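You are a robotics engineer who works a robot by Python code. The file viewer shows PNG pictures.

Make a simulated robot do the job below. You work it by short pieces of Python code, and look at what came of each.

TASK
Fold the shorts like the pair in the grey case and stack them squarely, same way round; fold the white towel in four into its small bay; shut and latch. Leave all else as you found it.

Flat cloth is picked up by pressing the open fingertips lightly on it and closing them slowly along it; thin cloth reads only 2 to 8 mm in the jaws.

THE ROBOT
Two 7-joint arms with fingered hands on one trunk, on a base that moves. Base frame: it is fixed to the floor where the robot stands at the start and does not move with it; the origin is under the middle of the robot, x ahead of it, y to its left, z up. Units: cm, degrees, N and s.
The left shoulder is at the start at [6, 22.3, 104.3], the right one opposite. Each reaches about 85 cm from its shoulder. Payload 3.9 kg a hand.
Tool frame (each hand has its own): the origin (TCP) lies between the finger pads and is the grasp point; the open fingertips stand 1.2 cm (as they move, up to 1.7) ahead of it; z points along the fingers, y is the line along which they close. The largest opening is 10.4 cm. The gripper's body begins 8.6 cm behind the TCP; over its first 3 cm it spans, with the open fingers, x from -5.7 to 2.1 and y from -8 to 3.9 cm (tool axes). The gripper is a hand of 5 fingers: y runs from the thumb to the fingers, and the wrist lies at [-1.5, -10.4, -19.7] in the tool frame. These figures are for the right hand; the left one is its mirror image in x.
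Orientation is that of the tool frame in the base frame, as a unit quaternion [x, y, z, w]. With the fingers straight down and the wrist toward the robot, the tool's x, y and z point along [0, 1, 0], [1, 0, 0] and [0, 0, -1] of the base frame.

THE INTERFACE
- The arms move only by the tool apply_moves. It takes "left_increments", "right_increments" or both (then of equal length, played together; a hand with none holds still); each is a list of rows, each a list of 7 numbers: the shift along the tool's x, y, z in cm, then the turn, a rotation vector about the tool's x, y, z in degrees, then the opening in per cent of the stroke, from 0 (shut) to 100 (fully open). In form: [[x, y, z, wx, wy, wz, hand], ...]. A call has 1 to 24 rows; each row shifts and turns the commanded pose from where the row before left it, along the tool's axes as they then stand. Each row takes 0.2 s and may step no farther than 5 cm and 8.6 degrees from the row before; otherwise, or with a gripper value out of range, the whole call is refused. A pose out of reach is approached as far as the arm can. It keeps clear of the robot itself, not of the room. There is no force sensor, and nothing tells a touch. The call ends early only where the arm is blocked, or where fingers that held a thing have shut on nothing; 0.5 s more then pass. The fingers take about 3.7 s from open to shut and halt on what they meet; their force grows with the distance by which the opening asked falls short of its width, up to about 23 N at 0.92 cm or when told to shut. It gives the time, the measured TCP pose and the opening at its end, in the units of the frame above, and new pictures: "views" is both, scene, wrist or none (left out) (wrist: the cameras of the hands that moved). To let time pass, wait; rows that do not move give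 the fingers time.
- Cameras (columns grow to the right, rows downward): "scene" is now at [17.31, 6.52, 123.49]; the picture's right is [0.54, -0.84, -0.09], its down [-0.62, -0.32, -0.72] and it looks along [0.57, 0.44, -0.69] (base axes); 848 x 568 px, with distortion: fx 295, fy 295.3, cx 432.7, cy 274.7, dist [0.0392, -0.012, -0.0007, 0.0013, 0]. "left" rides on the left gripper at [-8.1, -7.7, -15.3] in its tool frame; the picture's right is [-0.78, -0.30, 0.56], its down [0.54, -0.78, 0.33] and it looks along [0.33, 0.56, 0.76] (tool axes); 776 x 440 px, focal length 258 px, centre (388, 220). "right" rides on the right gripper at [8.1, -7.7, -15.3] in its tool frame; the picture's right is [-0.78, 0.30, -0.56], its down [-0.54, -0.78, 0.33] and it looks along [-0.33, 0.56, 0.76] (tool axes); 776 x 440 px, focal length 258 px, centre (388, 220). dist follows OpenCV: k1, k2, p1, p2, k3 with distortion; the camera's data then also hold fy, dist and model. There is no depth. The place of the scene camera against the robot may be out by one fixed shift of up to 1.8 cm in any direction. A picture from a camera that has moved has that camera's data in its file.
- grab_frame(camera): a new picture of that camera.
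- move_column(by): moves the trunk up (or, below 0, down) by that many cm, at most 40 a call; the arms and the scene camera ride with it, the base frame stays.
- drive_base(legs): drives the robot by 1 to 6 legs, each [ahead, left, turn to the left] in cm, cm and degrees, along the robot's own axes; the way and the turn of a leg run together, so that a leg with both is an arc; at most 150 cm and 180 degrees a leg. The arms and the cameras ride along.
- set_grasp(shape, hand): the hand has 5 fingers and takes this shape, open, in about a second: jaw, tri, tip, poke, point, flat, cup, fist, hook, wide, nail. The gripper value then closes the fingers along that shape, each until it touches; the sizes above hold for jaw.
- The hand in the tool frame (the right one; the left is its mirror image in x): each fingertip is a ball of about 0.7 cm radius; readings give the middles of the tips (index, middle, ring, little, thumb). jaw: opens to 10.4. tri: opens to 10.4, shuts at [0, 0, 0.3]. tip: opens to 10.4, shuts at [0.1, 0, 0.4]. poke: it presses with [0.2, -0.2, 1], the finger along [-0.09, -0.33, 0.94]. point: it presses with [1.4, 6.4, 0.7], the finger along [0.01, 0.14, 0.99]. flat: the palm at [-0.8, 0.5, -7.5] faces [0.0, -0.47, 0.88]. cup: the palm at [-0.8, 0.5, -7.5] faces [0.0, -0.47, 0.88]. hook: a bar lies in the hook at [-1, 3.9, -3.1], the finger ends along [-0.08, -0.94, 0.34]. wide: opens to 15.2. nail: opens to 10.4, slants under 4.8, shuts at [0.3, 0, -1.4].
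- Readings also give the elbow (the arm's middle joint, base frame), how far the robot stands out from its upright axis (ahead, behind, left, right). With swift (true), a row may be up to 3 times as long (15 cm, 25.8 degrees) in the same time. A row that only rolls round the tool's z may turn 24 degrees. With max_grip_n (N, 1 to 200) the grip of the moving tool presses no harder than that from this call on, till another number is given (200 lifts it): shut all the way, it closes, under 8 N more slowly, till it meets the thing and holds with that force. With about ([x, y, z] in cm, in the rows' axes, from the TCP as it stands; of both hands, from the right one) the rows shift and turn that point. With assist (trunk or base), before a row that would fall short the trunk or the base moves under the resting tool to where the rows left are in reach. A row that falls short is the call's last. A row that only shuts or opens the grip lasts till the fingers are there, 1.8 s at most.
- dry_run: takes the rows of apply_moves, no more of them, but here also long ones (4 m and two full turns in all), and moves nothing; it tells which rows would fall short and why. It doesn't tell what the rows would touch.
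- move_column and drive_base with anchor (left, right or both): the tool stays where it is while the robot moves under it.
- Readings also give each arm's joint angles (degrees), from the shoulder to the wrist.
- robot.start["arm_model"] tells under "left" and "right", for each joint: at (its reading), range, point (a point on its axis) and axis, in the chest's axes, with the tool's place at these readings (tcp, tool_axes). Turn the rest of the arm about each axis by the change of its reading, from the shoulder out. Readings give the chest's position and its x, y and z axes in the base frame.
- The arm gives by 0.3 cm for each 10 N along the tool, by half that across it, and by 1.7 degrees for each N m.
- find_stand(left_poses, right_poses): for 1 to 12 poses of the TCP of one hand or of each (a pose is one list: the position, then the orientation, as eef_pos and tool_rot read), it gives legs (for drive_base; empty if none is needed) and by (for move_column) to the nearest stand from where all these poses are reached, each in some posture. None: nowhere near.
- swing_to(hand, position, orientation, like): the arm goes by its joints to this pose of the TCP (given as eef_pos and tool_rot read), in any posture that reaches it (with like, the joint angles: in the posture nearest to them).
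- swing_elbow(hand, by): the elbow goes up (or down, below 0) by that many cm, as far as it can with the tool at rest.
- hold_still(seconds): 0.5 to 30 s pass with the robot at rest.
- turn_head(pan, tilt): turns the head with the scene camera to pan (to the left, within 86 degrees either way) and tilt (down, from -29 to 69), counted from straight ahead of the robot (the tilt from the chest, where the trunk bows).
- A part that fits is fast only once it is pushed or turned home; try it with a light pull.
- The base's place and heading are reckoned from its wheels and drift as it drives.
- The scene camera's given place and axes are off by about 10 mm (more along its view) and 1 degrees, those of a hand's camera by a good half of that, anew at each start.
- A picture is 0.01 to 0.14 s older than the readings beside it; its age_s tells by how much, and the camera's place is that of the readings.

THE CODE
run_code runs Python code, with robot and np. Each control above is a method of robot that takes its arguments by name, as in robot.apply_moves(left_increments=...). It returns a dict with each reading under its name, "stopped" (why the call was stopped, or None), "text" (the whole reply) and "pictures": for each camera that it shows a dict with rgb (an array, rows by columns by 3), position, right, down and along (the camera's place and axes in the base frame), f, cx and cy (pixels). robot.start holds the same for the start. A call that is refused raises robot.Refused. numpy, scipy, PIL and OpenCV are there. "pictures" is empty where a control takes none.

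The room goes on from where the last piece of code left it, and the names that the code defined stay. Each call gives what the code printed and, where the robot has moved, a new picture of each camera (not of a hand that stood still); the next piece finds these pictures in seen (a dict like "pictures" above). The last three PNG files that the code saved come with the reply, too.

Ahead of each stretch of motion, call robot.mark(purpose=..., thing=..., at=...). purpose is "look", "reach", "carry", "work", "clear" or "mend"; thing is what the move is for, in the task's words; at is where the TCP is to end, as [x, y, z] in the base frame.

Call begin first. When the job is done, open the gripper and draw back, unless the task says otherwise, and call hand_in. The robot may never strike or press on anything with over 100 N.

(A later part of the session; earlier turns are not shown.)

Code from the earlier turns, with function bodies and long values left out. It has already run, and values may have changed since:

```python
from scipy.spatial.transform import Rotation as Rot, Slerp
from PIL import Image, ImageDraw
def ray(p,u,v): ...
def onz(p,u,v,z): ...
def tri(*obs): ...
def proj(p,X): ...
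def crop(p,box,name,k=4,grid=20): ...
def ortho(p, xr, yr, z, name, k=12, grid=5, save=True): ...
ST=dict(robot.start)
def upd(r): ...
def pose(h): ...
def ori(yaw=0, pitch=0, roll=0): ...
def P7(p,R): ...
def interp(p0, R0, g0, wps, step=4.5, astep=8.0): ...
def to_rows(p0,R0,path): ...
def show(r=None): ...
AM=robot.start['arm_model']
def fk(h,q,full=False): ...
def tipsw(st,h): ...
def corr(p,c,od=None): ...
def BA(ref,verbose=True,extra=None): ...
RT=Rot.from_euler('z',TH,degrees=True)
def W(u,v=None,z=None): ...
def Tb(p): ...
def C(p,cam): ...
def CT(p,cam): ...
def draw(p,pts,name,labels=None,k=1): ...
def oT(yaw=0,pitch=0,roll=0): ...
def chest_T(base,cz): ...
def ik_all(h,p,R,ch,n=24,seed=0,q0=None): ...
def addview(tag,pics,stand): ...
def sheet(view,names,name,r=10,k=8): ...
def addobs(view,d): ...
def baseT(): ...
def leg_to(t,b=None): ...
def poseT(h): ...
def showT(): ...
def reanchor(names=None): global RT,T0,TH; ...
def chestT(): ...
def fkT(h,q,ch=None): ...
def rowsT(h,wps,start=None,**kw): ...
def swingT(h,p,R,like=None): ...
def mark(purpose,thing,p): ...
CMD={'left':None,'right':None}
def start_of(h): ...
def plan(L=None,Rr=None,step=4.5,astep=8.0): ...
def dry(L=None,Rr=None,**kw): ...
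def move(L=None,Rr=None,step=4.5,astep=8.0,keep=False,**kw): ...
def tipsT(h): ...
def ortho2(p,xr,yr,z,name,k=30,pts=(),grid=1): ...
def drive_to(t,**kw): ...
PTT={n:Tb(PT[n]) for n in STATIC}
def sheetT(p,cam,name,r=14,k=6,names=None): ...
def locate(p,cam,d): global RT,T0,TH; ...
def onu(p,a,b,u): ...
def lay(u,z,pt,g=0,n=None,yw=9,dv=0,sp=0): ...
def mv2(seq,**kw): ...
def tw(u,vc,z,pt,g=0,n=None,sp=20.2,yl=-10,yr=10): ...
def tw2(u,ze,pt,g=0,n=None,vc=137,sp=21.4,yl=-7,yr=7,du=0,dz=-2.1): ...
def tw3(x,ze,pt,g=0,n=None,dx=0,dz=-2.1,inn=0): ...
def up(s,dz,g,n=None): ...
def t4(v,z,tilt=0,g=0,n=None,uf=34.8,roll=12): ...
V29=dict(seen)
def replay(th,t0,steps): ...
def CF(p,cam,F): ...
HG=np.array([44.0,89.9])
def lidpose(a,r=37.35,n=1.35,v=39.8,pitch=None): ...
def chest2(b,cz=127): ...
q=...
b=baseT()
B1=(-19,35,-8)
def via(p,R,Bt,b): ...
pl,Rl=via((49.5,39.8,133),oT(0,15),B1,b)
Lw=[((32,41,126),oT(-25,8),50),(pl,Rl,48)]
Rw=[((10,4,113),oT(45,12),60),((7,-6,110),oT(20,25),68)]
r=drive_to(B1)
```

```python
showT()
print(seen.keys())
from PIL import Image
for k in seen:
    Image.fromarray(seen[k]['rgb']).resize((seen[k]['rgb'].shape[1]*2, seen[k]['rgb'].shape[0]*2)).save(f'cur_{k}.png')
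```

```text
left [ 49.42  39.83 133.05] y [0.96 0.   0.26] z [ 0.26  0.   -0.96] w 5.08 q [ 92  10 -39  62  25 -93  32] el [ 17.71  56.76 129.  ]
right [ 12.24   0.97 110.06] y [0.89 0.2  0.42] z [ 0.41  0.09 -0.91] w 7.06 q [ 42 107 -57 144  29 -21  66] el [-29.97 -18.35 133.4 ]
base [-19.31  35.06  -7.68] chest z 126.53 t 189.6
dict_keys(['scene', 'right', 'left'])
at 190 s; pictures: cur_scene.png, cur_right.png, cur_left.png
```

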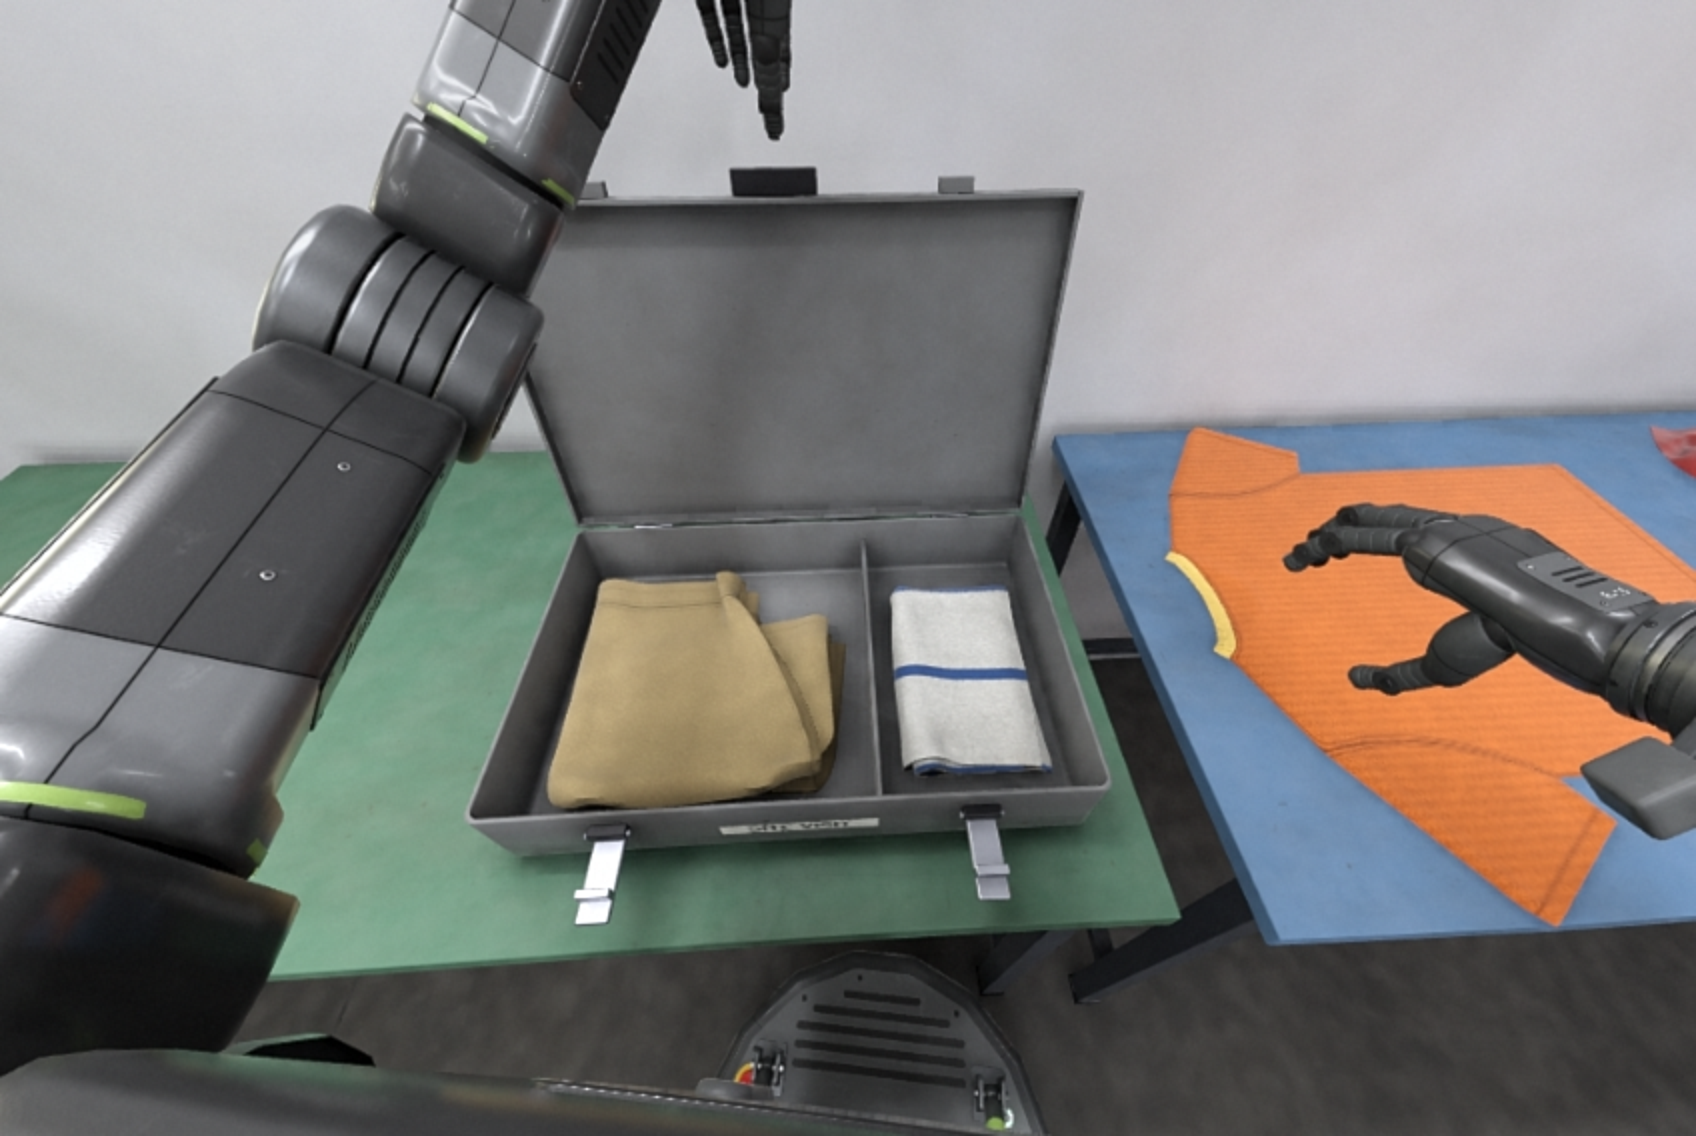

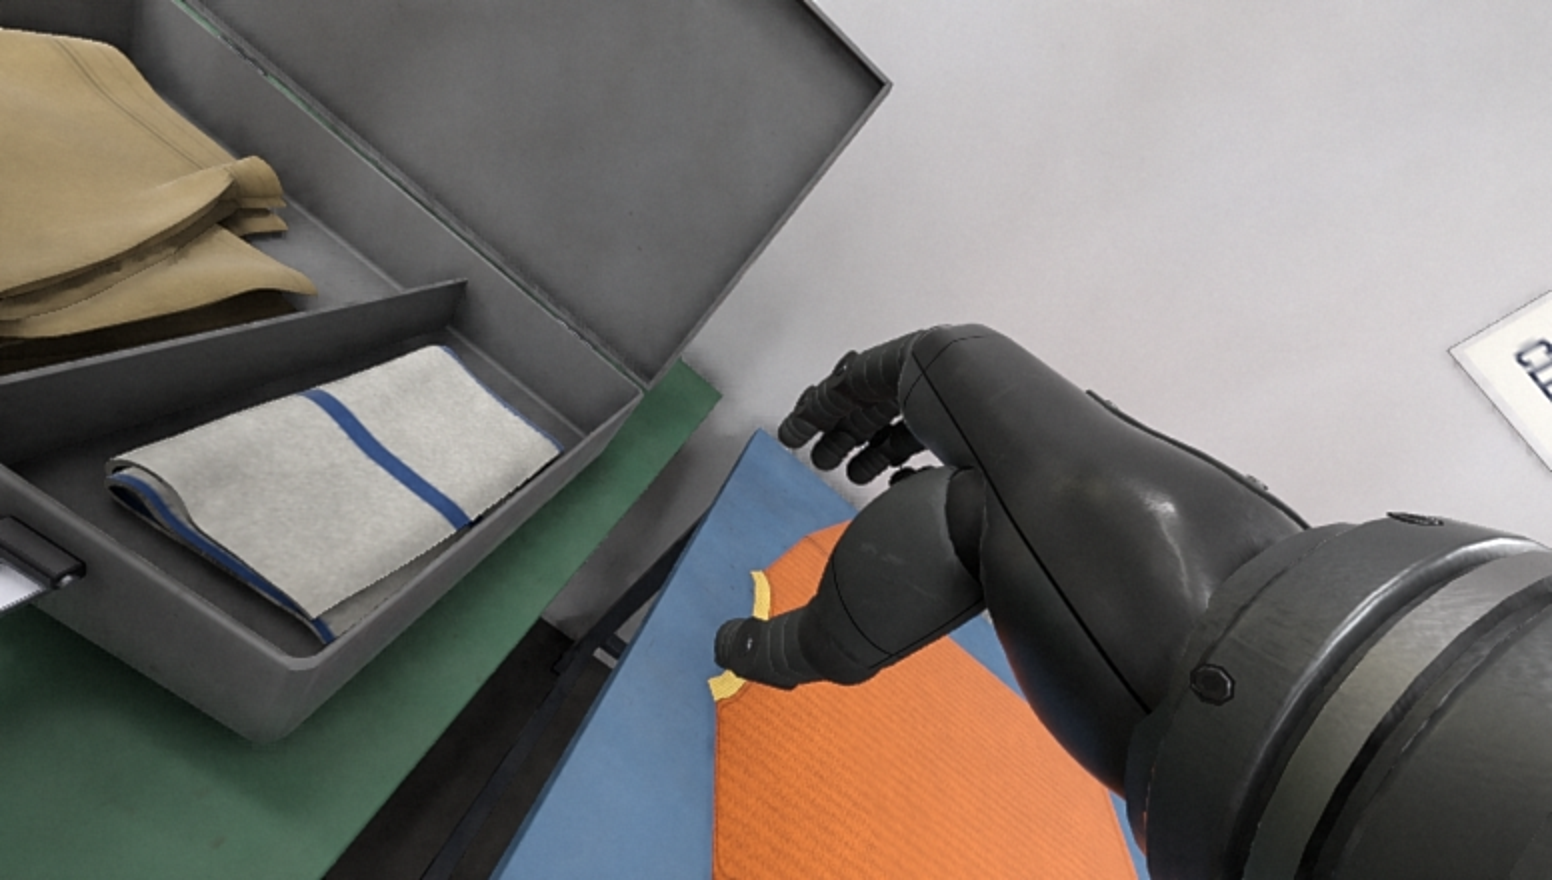

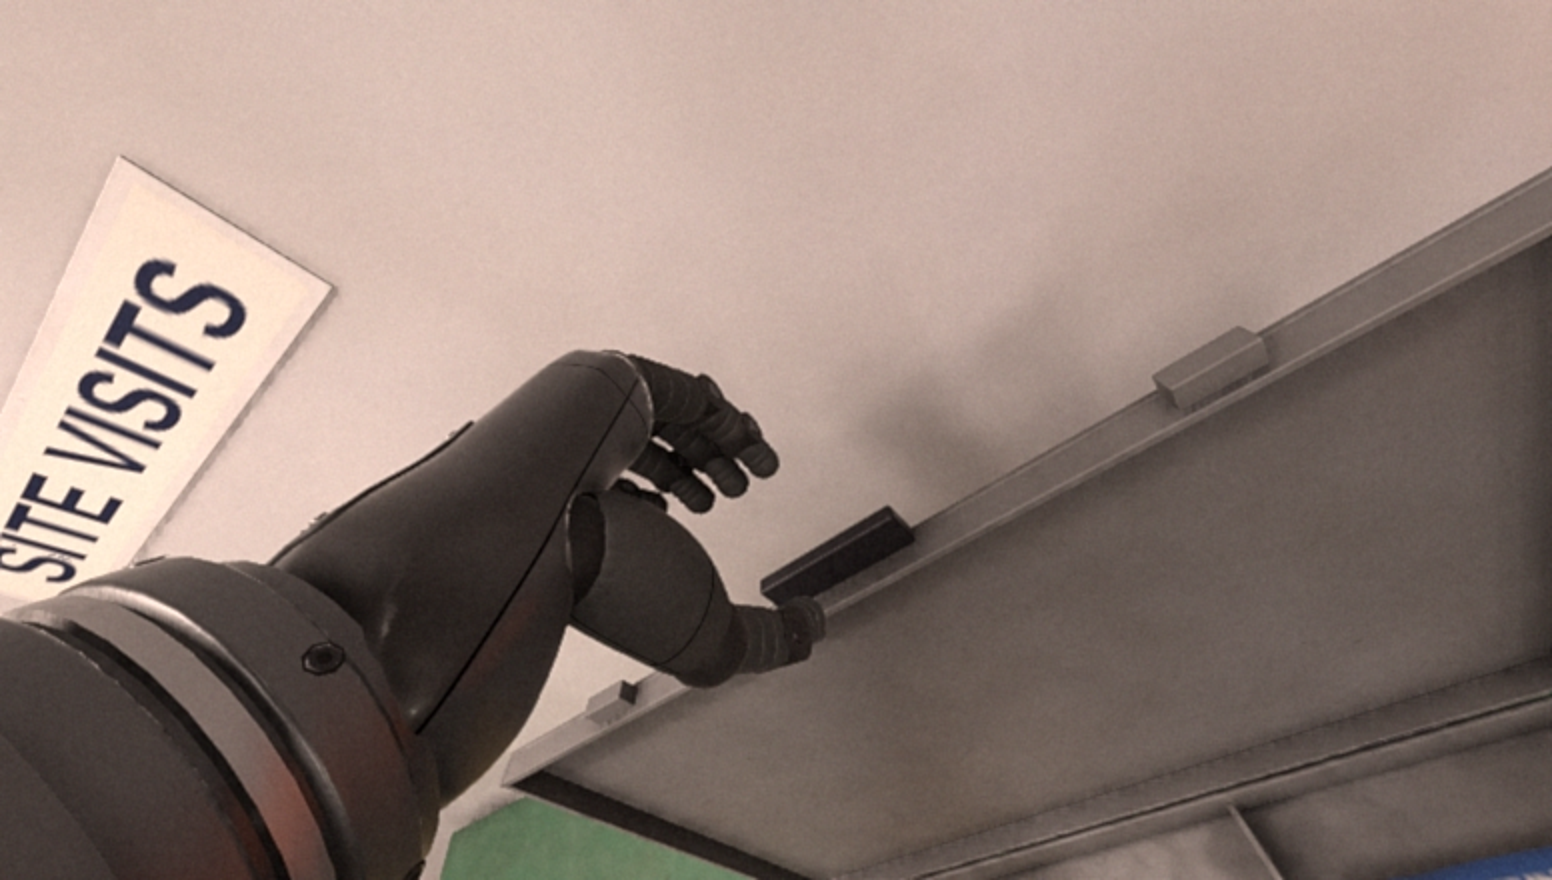

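```python
PL0=dict(seen)
crop(seen['left'],(360,230,480,320),'a.png',10)
crop(seen['scene'],(350,55,430,110),'b.png',14)
```

```text
at 190 s; pictures: a.png, b.png
```

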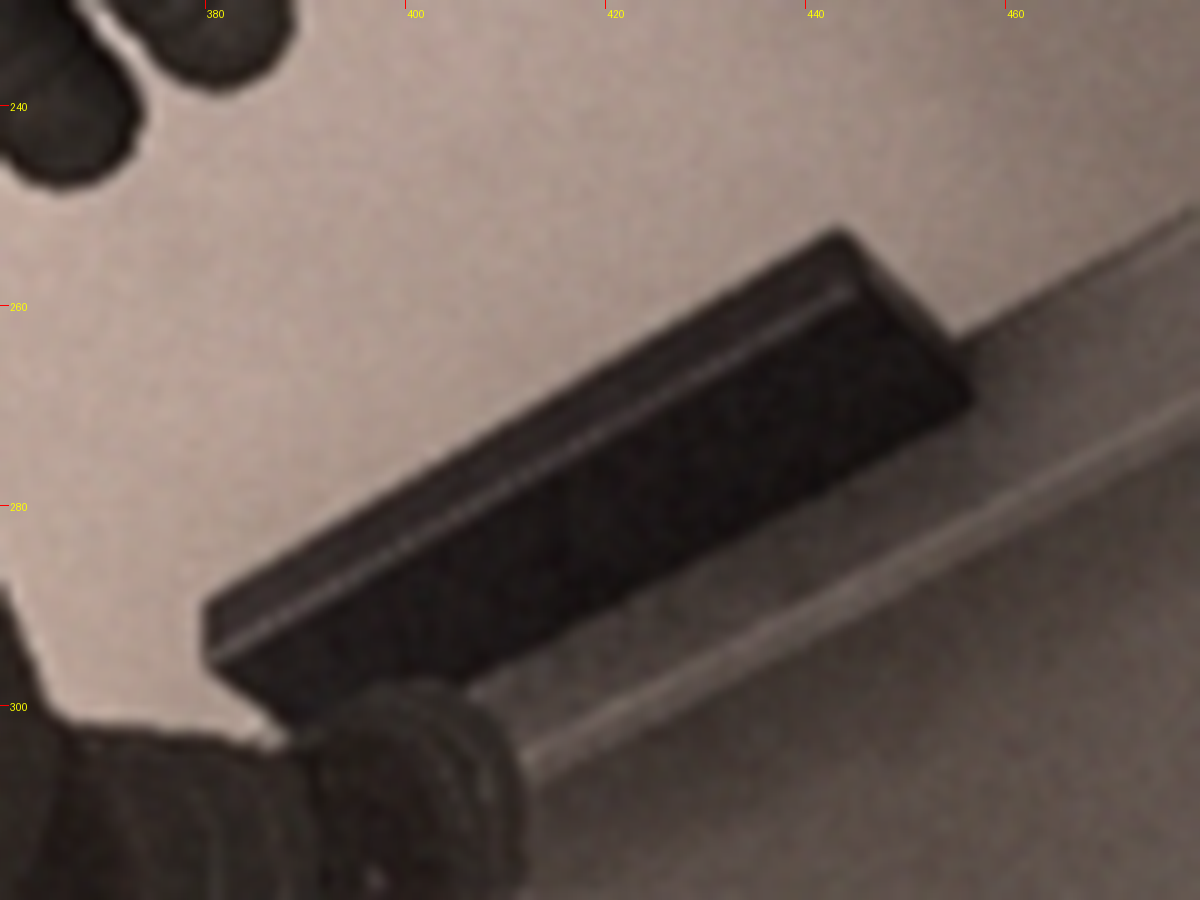

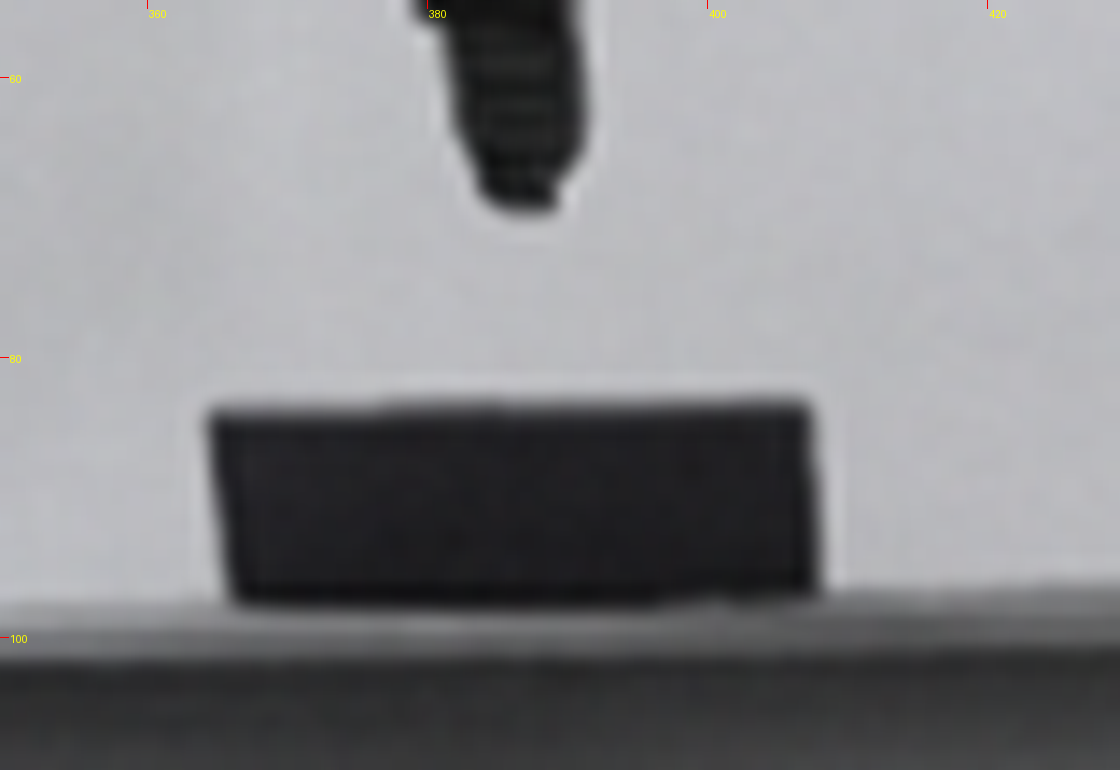

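```python
cs=CT(seen['scene'],'scene');cl=CT(seen['left'],'left')
print(tri((cs,364.3,83.8),(cl,380.3,295.8)))
print(tri((cs,407.3,83.0),(cl,445.5,257.6)))
X,_=tri((cs,407.3,83.0),(cl,445.5,257.6))
def onv(c,x,y,v):
    o,d=ray(c,x,y);return o+d*(v-o[1])/d[1]
def hit_plane(c,x,y,p0,n):
    o,d=ray(c,x,y);return o+d*np.dot(p0-o,n)/np.dot(d,n)
t=np.radians(99.6);er=np.array([-np.cos(t),0,np.sin(t)]);en=np.array([np.sin(t),0,np.cos(t)])
print('back top',hit_plane(cl,443.6,252,X,er),'front bottom',hit_plane(cl,457,269.5,X,en))
print(lidpose(99.6)[0],tipsT('left'))
```

```text
(array([ 51.68,  44.53, 127.53]), array([0., 0.]))
(array([ 51.73,  36.7 , 127.57]), array([0., 0.]))
back top [ 52.49  36.72 127.44] front bottom [ 51.4   36.7  125.58]
[ 51.53  39.8  126.8 ] [[ 52.6   39.27 133.48]
 [ 52.74  40.89 133.55]
 [ 52.57  42.53 133.89]
 [ 52.47  44.17 135.14]
 [ 46.34  39.79 131.91]]
at 190 s; pictures: none, as the robot has not moved
```

```python
H3=np.array([HG[0],0,HG[1]])
P0=np.array([51.4,36.7,125.58])
for nm,(x,y) in dict(back=(470,255.3),rim_a=(470,273),rim_b=(470,276.5)).items():
    X=hit_plane(cl,x,y,P0,er);print(nm,X,'r,n',np.dot(X-H3,er),np.dot(X-H3,en))
cr=CT(seen['right'],'right')
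crop(seen['right'],(290,160,370,220),'a.png',12)
crop(seen['scene'],(480,235,540,280),'b.png',16)
print({k:PTT[k] for k in ['hl1','hl2','hr1','hr2']})
for k in PTT:
    print(k,PTT[k],proj(cs,PTT[k])[0].round(1),proj(cr,PTT[k])[0].round(1))
```

```text
back [ 52.17  35.05 125.45] r,n 36.41442732837477 2.1220161431661717
rim_a [ 50.31  35.67 125.76] r,n 36.41442732837478 0.24268881946466378
rim_b [ 49.97  35.79 125.82] r,n 36.414427328374764 -0.10485027736229006
{'hl1': array([ 7.1 , 59.17, 87.76]), 'hl2': array([ 7.03, 55.29, 87.89]), 'hr1': array([ 7.09, 25.26, 87.89]), 'hr2': array([ 7.12, 21.53, 87.92])}
tFR [-0.07  4.96 79.98] [591.3 458.6] [ 96.9 516.9]
tFL [ -0.38 170.35  79.99] [-17.4 406.6] [37156.4 20514.6]
tBL [ 73.09 170.71  80.  ] [ 12.5 231.6] [-154.  -244.4]
lrL [ 0.65 24.66 86.77] [489.8 449.3] [-158.5  338.1]
lrR [ 0.66 22.06 86.76] [505.  448.6] [-116.7  361.6]
llL [ 0.56 58.45 86.58] [288.3 461.4] [-923.8  -88.9]
llR [ 0.61 55.85 86.68] [304.1 459.8] [-843.5  -46.3]
rWL [39.36 66.08 81.82] [307.9 296.8] [55.6 39.7]
rWR [39.29 47.18 81.5 ] [379.2 295.2] [145.8 113.9]
rL1 [32.13 37.37 81.14] [415.6 316.5] [152.1 158.1]
rL2 [30.75 35.56 80.86] [422.7 321.4] [152.9 168.3]
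div [43.41 32.6  86.81] [432.1 268.9] [234.1 141.2]
hl1 [ 7.1  59.17 87.76] [292.7 417. ] [-505.1  -57.4]
hl2 [ 7.03 55.29 87.89] [314.5 416. ] [-440.1  -14.4]
hr1 [ 7.09 25.26 87.89] [480.9 407.2] [-10.3 263.7]
hr2 [ 7.12 21.53 87.92] [501.3 406.2] [ 32.3 290.7]
cBL [43.21 69.01 90.02] [289.7 265.5] [ 70.6 -12.2]
cBLf [42.58 68.34 81.12] [303.2 289.6] [67.1 37.5]
lidR [ 49.86  11.93 125.67] [541.4  95.2] [445.8  41.1]
tabR1 [ 50.4   25.59 126.86] [468.2  88.8] [389.8 -28.4]
tabR2 [ 50.52  22.24 126.9 ] [486.4  87.9] [405.5 -12.4]
at 190 s; pictures: a.png, b.png
```

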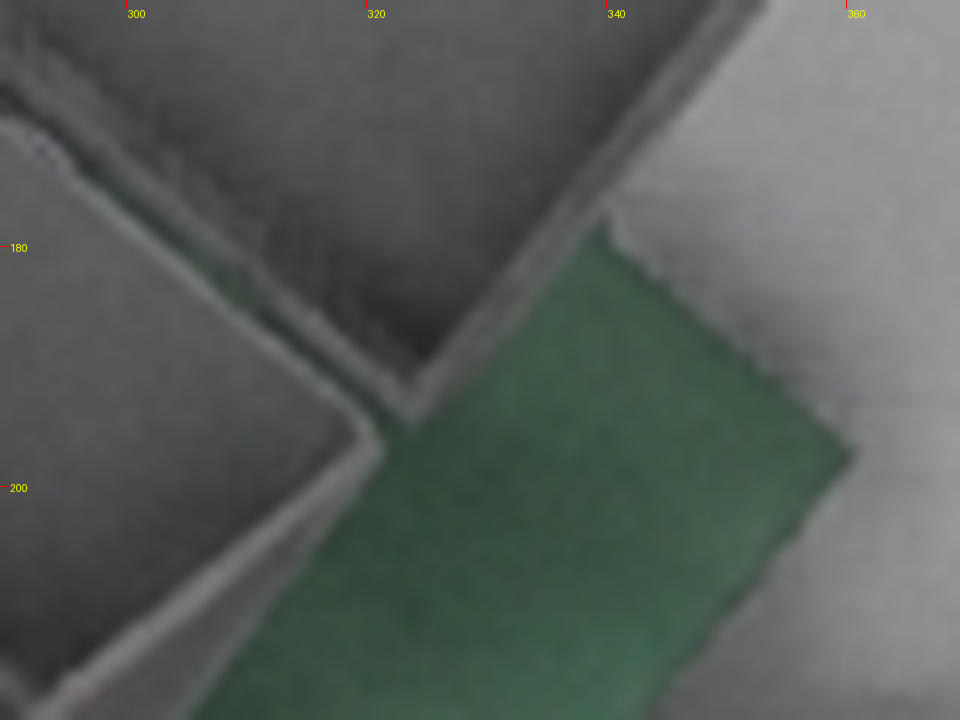

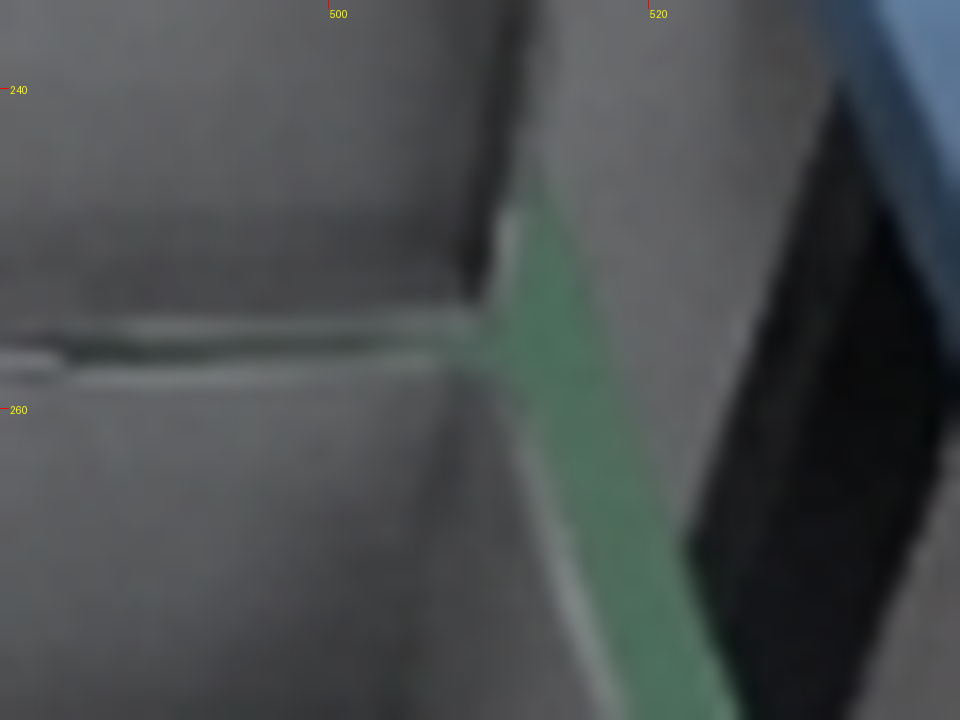

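```python
HG=np.array([44.25,90.05])
def lidpose(a,r=37.35,n=1.5,v=39.8,pitch=None):
    t=np.radians(a);er=np.array([-np.cos(t),np.sin(t)]);en=np.array([np.sin(t),np.cos(t)]);c=HG+r*er+n*en
    pt=2+(99.6-a)/99.6*70 if pitch is None else pitch;R=oT(0,pt);return np.array([c[0],v,c[1]])-.3*R.apply([0,0,1]),R
p0,R0=lidpose(99.6);print(p0,lidpose(68)[0],lidpose(0)[0])
print(AM['left']['range'])
Lw=[(p0+[-.1,0,2.6],oT(0,5),34,2),(p0,R0,30,2)]+[(*lidpose(a),0,1) for a in np.linspace(99.6,68,9)[1:]]
dry(Lw,None)
ch=chest2((-19.31,35.06,-7.68),126.53)
for a in (99.6,90,80,68,60):
    s=ik_all('left',*lidpose(a),ch,n=1,q0=ST['left_joints'] if 'left_joints' in ST else [92,10,-39,62,25,-93,32]);print(a,[x[0].round() for x in s])
ch=chest2((-40,40.3,0),126.53)
for a in (75,68,60,45,30,15,0):
    s=ik_all('left',*lidpose(a),ch,n=1,q0=[92,10,-39,62,25,-60,32]);print(a,[x[0].round() for x in s])
```

```text
[ 51.95  39.8  126.93] [ 31.53  39.8  125.52] [ 6.61 39.8  91.64]
[[-66.0, 170.0], [-23.0, 147.0], [-147.0, 147.0], [2.0, 144.0], [-164.0, 164.0], [-115.0, 115.0], [-172.0, 172.0]]
12 rows: every row is in reach
99.6 [array([ 96.,   3., -39.,  34.,  29., -86.,  25.])]
90 [array([  85.,   12.,  -39.,   71.,   27., -100.,   36.])]
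80 [array([  78.,   17.,  -39.,   96.,   24., -109.,   44.])]
68 [array([  78.,   26.,  -50.,  119.,   28., -113.,   61.])]
60 []
75 []
68 [array([ 86.,  -3., -48.,  53.,  17., -72.,  41.])]
60 [array([ 76.,   4., -51.,  76.,  10., -80.,  49.])]
45 [array([ 61.,  11., -58., 103.,  -8., -85.,  59.])]
30 [array([ 44.,  15., -66., 113., -34., -82.,  67.])]
15 [array([ 26.,  16., -69., 106., -65., -72.,  83.])]
0 [array([ 15.,  11., -67.,  82., -97., -69., 111.])]
at 190 s; pictures: scene
```

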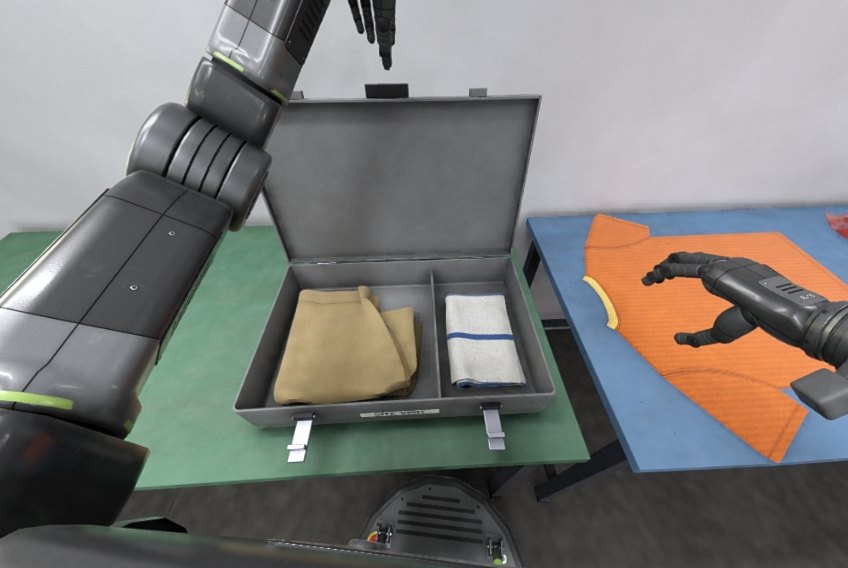

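```python
mark('reach','lid of the grey case (grip tab)',p0)
r=move([(p0+[-.1,0,2.6],oT(0,5),34,2),(p0,R0,28,2),(p0,R0,0,1)],None,keep=True,max_grip_n=12)
print(tipsT('left'));showT()
```

```text
left at [ 51.87  39.75 126.99] err [-0.07 -0.05  0.06] 0.1 deg w 0.59 rows 5
left joints allow a turn about the tool's z of: [40.0, -30.0]
[[ 52.89  39.3  126.59]
 [ 52.89  40.87 126.63]
 [ 52.91  42.53 127.04]
 [ 52.54  44.04 128.22]
 [ 50.83  39.76 126.63]]
left [ 51.87  39.75 126.99] y [ 1.   -0.    0.04] z [ 0.04 -0.   -1.  ] w 0.59 q [ 95   4 -38  37  28 -88  25] el [ 17.33  53.28 131.  ]
right [ 12.12   0.82 110.07] y [0.89 0.2  0.42] z [ 0.41  0.09 -0.91] w 7.06 q [ 42 107 -57 144  29 -21  66] el [-29.97 -18.35 133.4 ]
base [-19.33  35.04  -7.68] chest z 126.52 t 193.2
at 193 s; pictures: scene, left
```

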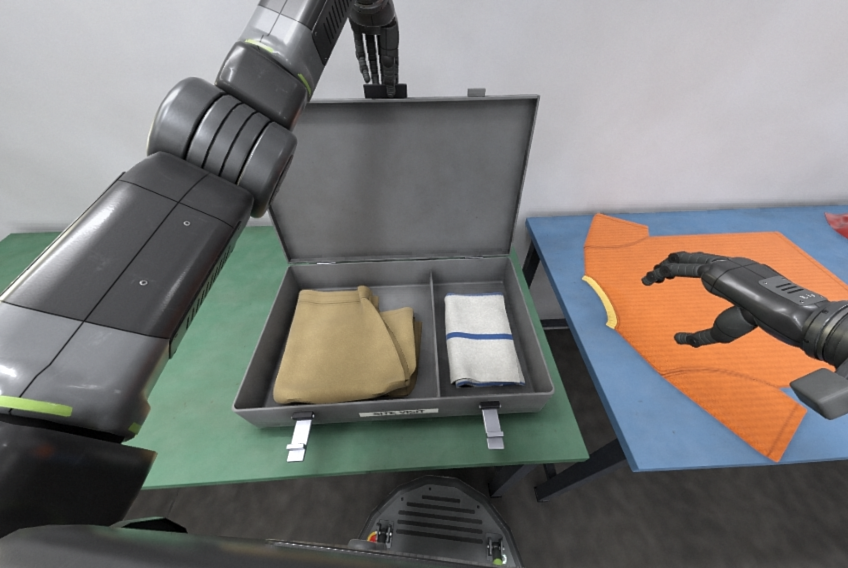

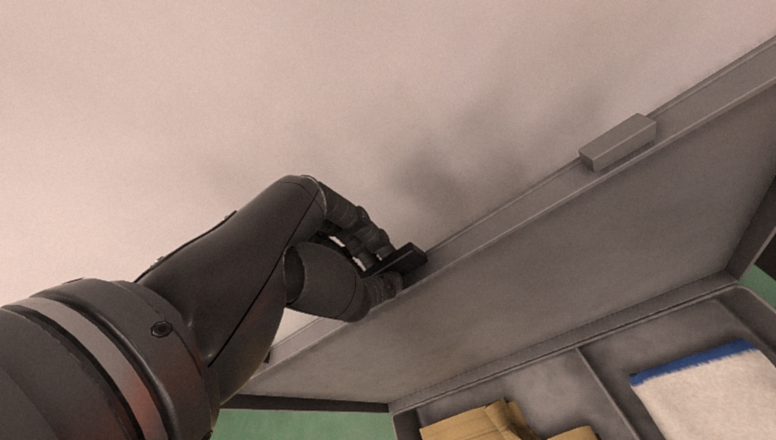

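```python
PL1=dict(seen)
mark('work','lid of the grey case (shut it)',lidpose(0)[0])
angs=[98,95,91,86.5,82,77.5,73.5,70.5,69]
r=move([(*lidpose(a),0,1) for a in angs],None,keep=True)
print(tipsT('left'));showT()
```

```text
left at [ 31.94  39.75 125.88] err [-0.21 -0.05  0.15] 0.4 deg w 0.63 rows 9
left joints allow a turn about the tool's z of: [230.0, -100.0]
[[ 33.03  39.3  125.88]
 [ 32.92  40.86 125.94]
 [ 32.88  42.38 126.34]
 [ 32.1   44.05 127.25]
 [ 31.07  39.67 125.11]]
left [ 31.94  39.75 125.88] y [ 0.92 -0.    0.4 ] z [ 0.4  -0.   -0.92] w 0.63 q [  74   24  -44  119   24 -115   56] el [ 16.07  64.47 119.8 ]
right [ 12.06   0.86 110.08] y [0.89 0.2  0.42] z [ 0.41  0.09 -0.91] w 7.06 q [ 42 107 -57 144  28 -22  67] el [-29.87 -18.36 133.4 ]
base [-19.33  35.04  -7.68] chest z 126.7 t 195.4
at 195 s; pictures: scene, left
```

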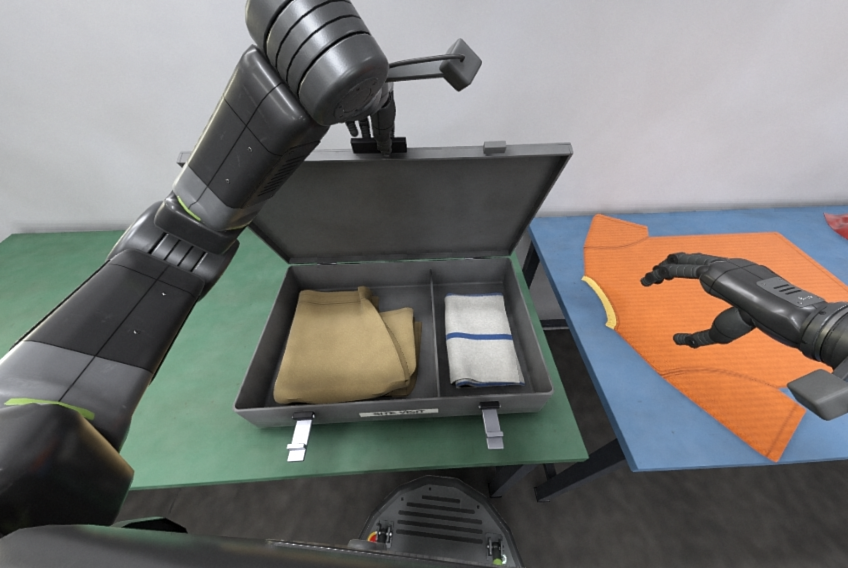

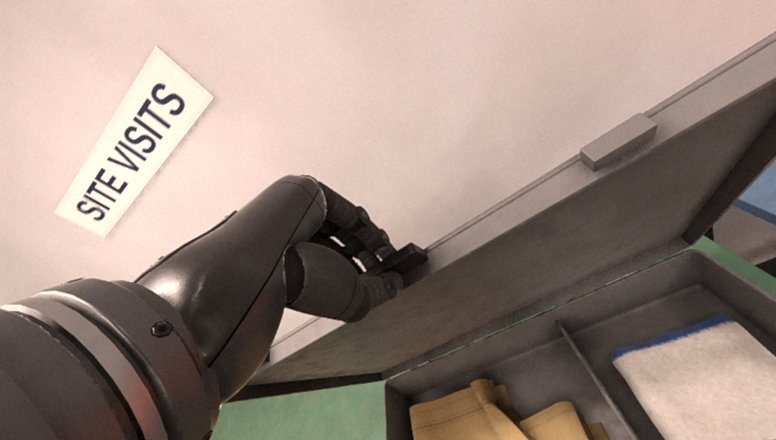

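```python
PL2=dict(seen)
pts=np.array([[-85,40,0],[-75,15,0],[-75,65,0],[-85,40,60],[-60,40,0]],float)
cands=[]
def scan(name,o,depth=0):
    if isinstance(o,dict):
        if 'rgb' in o and 'position' in o:
            cands.append((name,o))
        elif depth<2:
            for k,v in list(o.items()): scan(f'{name}[{k}]',v,depth+1)
for k,v in list(globals().items()):
    if not k.startswith('_'): scan(k,v)
print(len(cands))
ids=set()
for name,o in cands:
    if id(o['rgb']) in ids: continue
    ids.add(id(o['rgb']))
    try:
        X=np.array([W(p) for p in pts]);d=(X-np.array(o['position']))@np.array(o['along']);px=proj(o,X);h,w=o['rgb'].shape[:2]
        ok=(d>10)&(px[:,0]>0)&(px[:,0]<w)&(px[:,1]>0)&(px[:,1]<h)
        if ok.any(): print(name,ok,px[ok].round().tolist())
    except Exception as e: print(name,e)
print(Tb([0,0,0]), ST.get('stands_out'), [k for k in ST])
```

```text
134
S [False False False  True False] [[498.0, 179.0]]
cs [False False False False  True] [[427.0, 556.0]]
V20[scene] [ True  True False False False] [[563.0, 482.0], [665.0, 556.0]]
V21[scene] [ True  True False False False] [[565.0, 485.0], [667.0, 559.0]]
V22[scene] [ True  True False False False] [[566.0, 488.0], [668.0, 560.0]]
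V23[scene] [ True  True False False False] [[566.0, 488.0], [668.0, 560.0]]
V24[scene] [ True  True False False False] [[565.0, 486.0], [668.0, 559.0]]
V25[scene] [ True  True False False False] [[565.0, 485.0], [667.0, 558.0]]
V26[scene] [ True  True False False False] [[565.0, 485.0], [667.0, 559.0]]
V27[scene] [ True  True False False False] [[601.0, 529.0], [688.0, 564.0]]
V28[scene] [ True  True False False False] [[603.0, 532.0], [689.0, 565.0]]
V29[right] [False False  True False  True] [[61.0, 103.0], [40.0, 176.0]]
V30[right] [False False False False  True] [[74.0, 78.0]]
[-52.96   1.34   0.  ] None ['stopped', 'text', 'clock', 'left_eef_pos', 'left_tool_rot', 'left_grip_width', 'left_shape', 'left_fingertips', 'left_joint angles', 'left_elbow', 'right_eef_pos', 'right_tool_rot', 'right_grip_width', 'right_shape', 'right_fingertips', 'right_joint angles', 'right_elbow', 'trunk travel left (down, up)', 'robot x, y, heading', 'stands out', 'chest position', 'chest axes', 'head pan, tilt', 'pictures', 'arm_model', "right joints allow a turn about the tool's z of", "left joints allow a turn about the tool's z of"]
at 195 s; pictures: none, as the robot has not moved
```

```python
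def showpts(o,name,P):
    im=Image.fromarray(o['rgb']).resize((o['rgb'].shape[1]*2,o['rgb'].shape[0]*2));d=ImageDraw.Draw(im)
    for p in P:
        X=W(p);dd=(X-np.array(o['position']))
        if dd@np.array(o['along'])/np.linalg.norm(dd)>.45:
            x,y=proj(o,X)[0]*2;d.ellipse([x-4,y-4,x+4,y+4],fill=(255,0,0));d.text((x+5,y),f'{p[0]:.0f},{p[1]:.0f}',fill=(255,255,0))
    im.save(name)
P=[np.array([u,v,0.]) for u in(-85,-60,-40) for v in(10,40,70)]
showpts(robot.start['pictures']['scene'],'a.png',P);showpts(V29['right'],'b.png',P)
print(ST['stands out'],baseT(),RT.as_euler('xyz',degrees=True))
```

```text
[53.0, 31.0, 41.0, 62.0] [-19.33  35.04  -7.68] [0.   0.   7.98]
at 195 s; pictures: a.png, b.png
```

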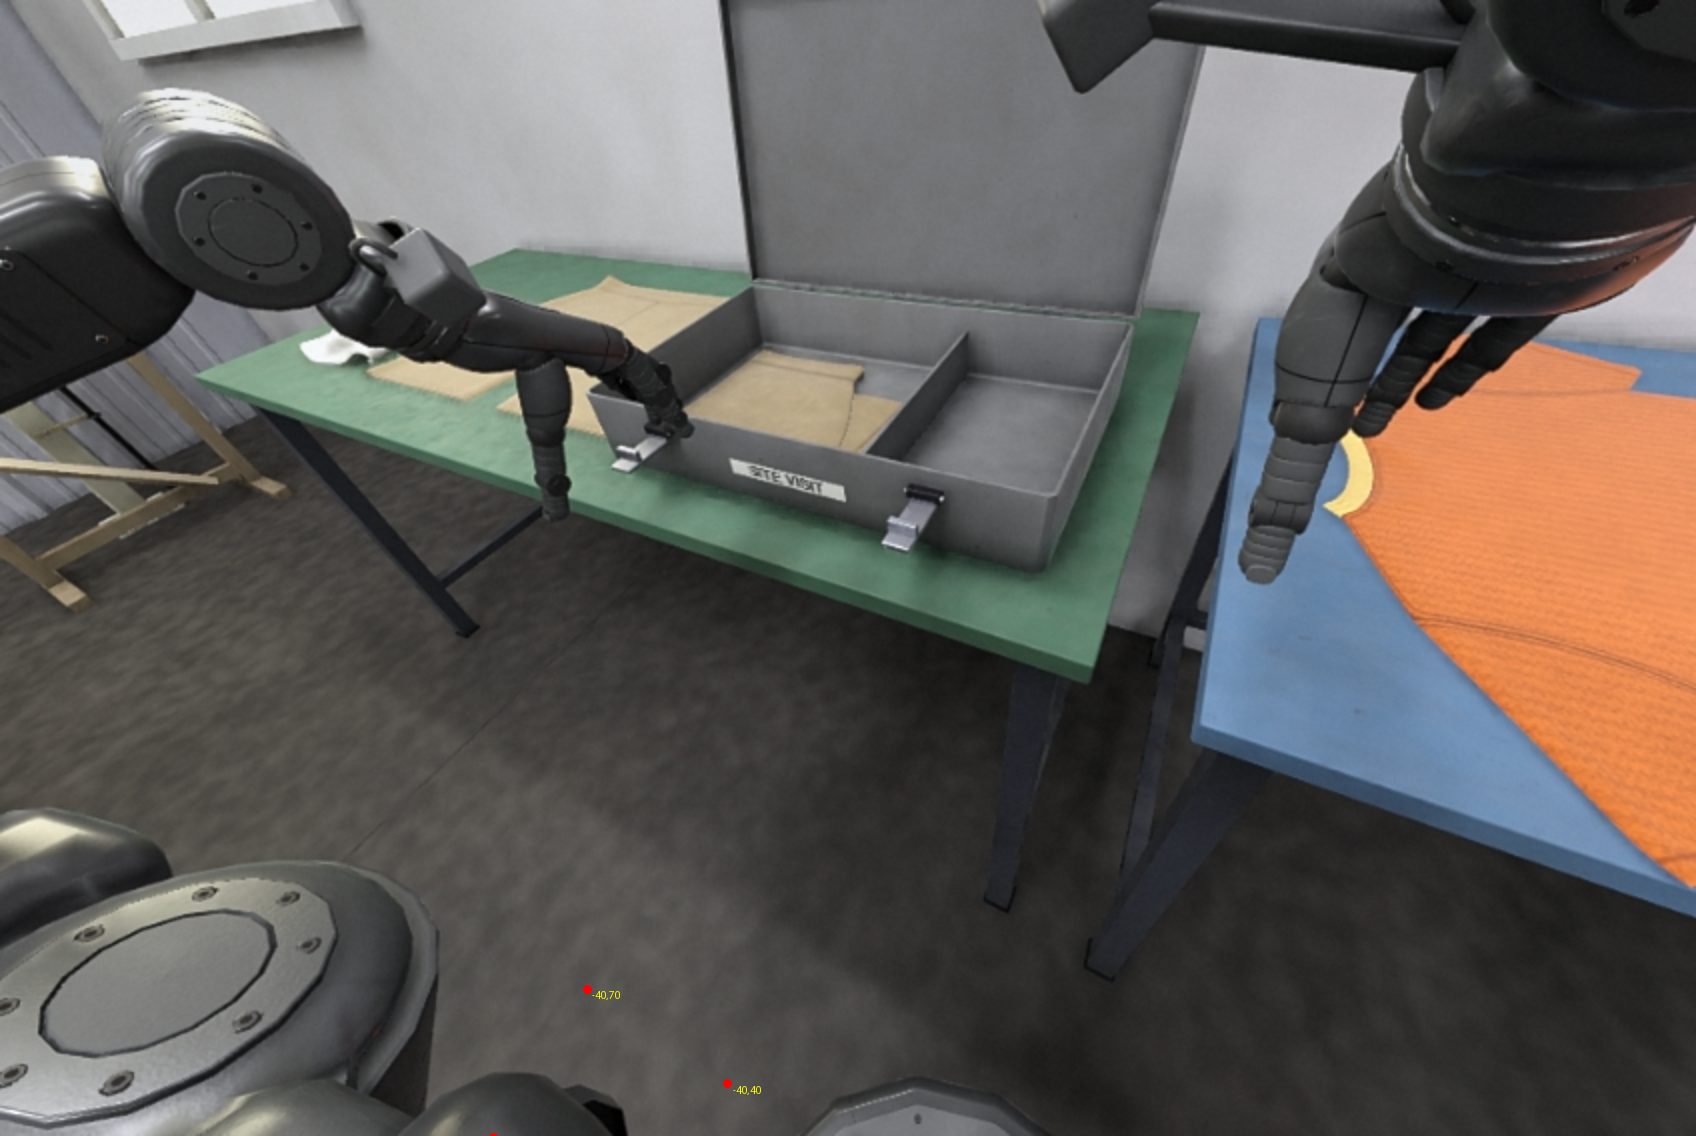

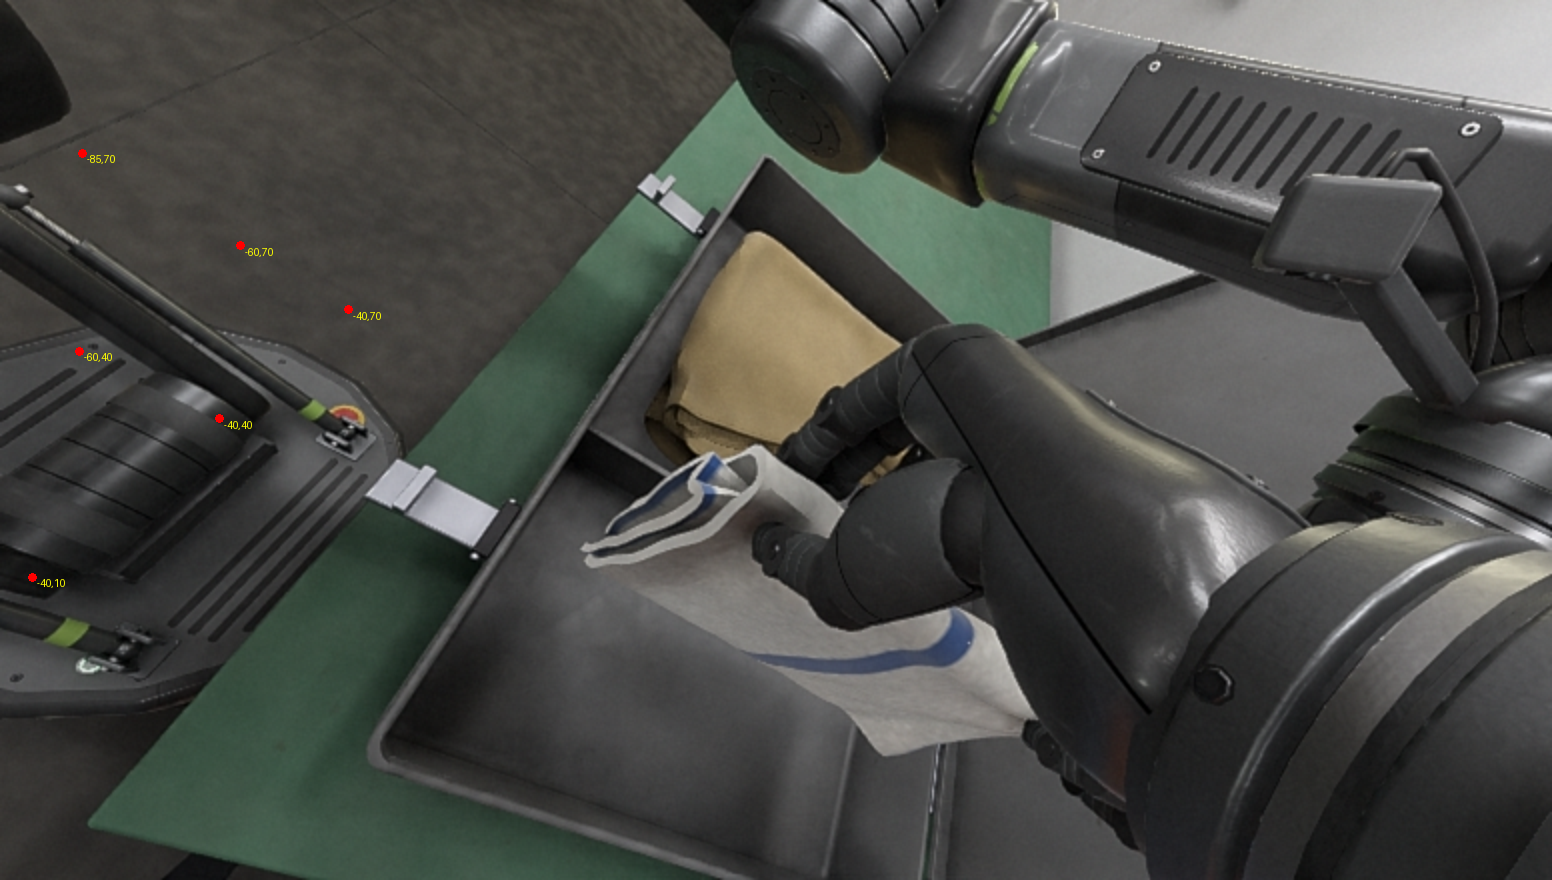

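```python
mark('work','lid of the grey case (shut it)',lidpose(0)[0])
r=drive_to((-40,40.3,0),anchor='left')
print(r['stopped']);print(r['text'])
```

```text
left [ 32.11  39.84 125.83] y [0.91 0.01 0.4 ] z [ 0.4  -0.   -0.91] w 0.73 q [ 87  -2 -50  52  20 -72  42] el [ -5.8   59.76 126.3 ]
right [ -4.21  10.67 110.09] y [0.85 0.32 0.42] z [ 0.39  0.15 -0.91] w 7.06 q [ 42 107 -56 144  29 -22  66] el [-43.21 -14.07 133.3 ]
base [-39.74  39.91  -0.08] chest z 126.53 t 200.3
None
clock: 200.3
left_eef_pos: [78.91, 49.94, 125.83]
left_tool_rot: [0.64, 0.74, 0.155, 0.136]
left_grip_width: 0.73
left_shape: jaw
left_fingertips: [[-0.51, 0.94, 0.33], [1.02, 1.03, 0.34], [2.73, 0.95, -0.02], [4.29, 0.7, -1.21], [-0.05, -1.03, 0.29]]
left_joint angles: [87.4, -1.8, -50.5, 51.7, 20.0, -71.8, 41.7]
left_elbow: [38.6, 64.4, 126.3]
right_eef_pos: [46.99, 16.01, 110.09]
right_tool_rot: [0.501, 0.839, 0.184, 0.108]
right_grip_width: 7.06
right_shape: jaw
right_fingertips: [[0.6, 4.21, 0.37], [-1.02, 4.13, 0.37], [-2.78, 4.29, 0.04], [-4.22, 4.1, -1.17], [0.01, -4.31, 0.3]]
right_joint angles: [41.8, 107.1, -56.5, 144.0, 28.7, -21.7, 66.5]
right_elbow: [11.8, -13.9, 133.3]
trunk travel left (down, up): [-38.0, 1.2]
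robot x, y, heading: [7.74, 40.04, 7.9]
stands out: [75.0, 31.0, 28.0, 62.0]
chest position: [5.01, 39.44, 126.53]
chest axes: [[0.9905, 0.1372, -0.0013], [-0.1372, 0.9905, 0.003], [0.0017, -0.0028, 1.0]]
head pan, tilt: [4.9, 47.9]
at 200 s; pictures: scene, right
```

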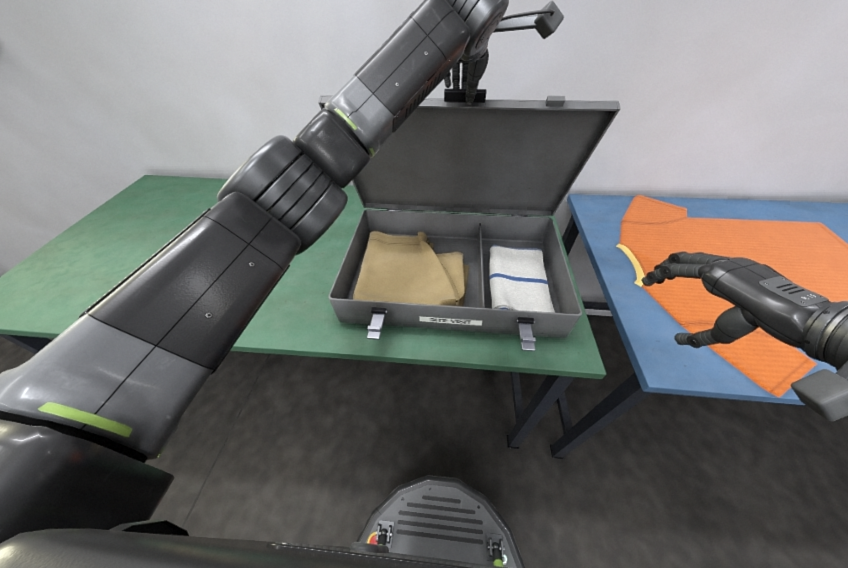

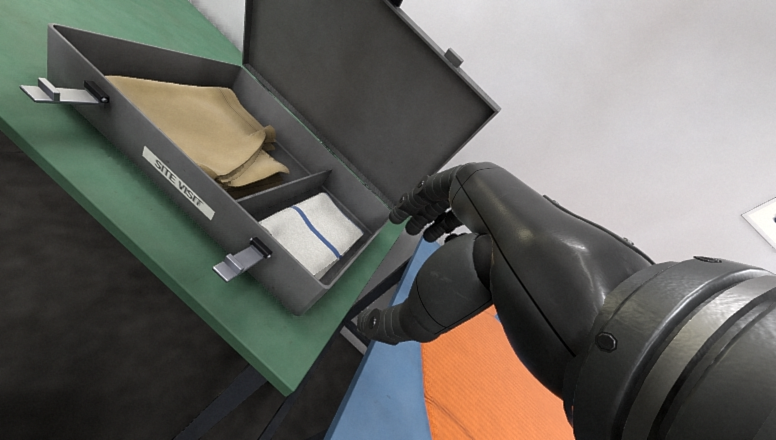

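```python
PL3=dict(seen)
g=robot.grab_frame(camera='left');PL3['left']=g['pictures']['left']
a=Image.fromarray(PL2['left']['rgb']).crop((330,210,450,320)).resize((720,660),Image.LANCZOS)
b=Image.fromarray(PL3['left']['rgb']).crop((330,210,450,320)).resize((720,660),Image.LANCZOS)
im=Image.new('RGB',(1440,660));im.paste(a,(0,0));im.paste(b,(720,0));im=im.point(lambda x:min(255,int(255*(x/255)**.6)));im.save('a.png')
sheetT(PL3['scene'],'scene','b.png')
```

```text
at 200 s; pictures: a.png, b.png
```

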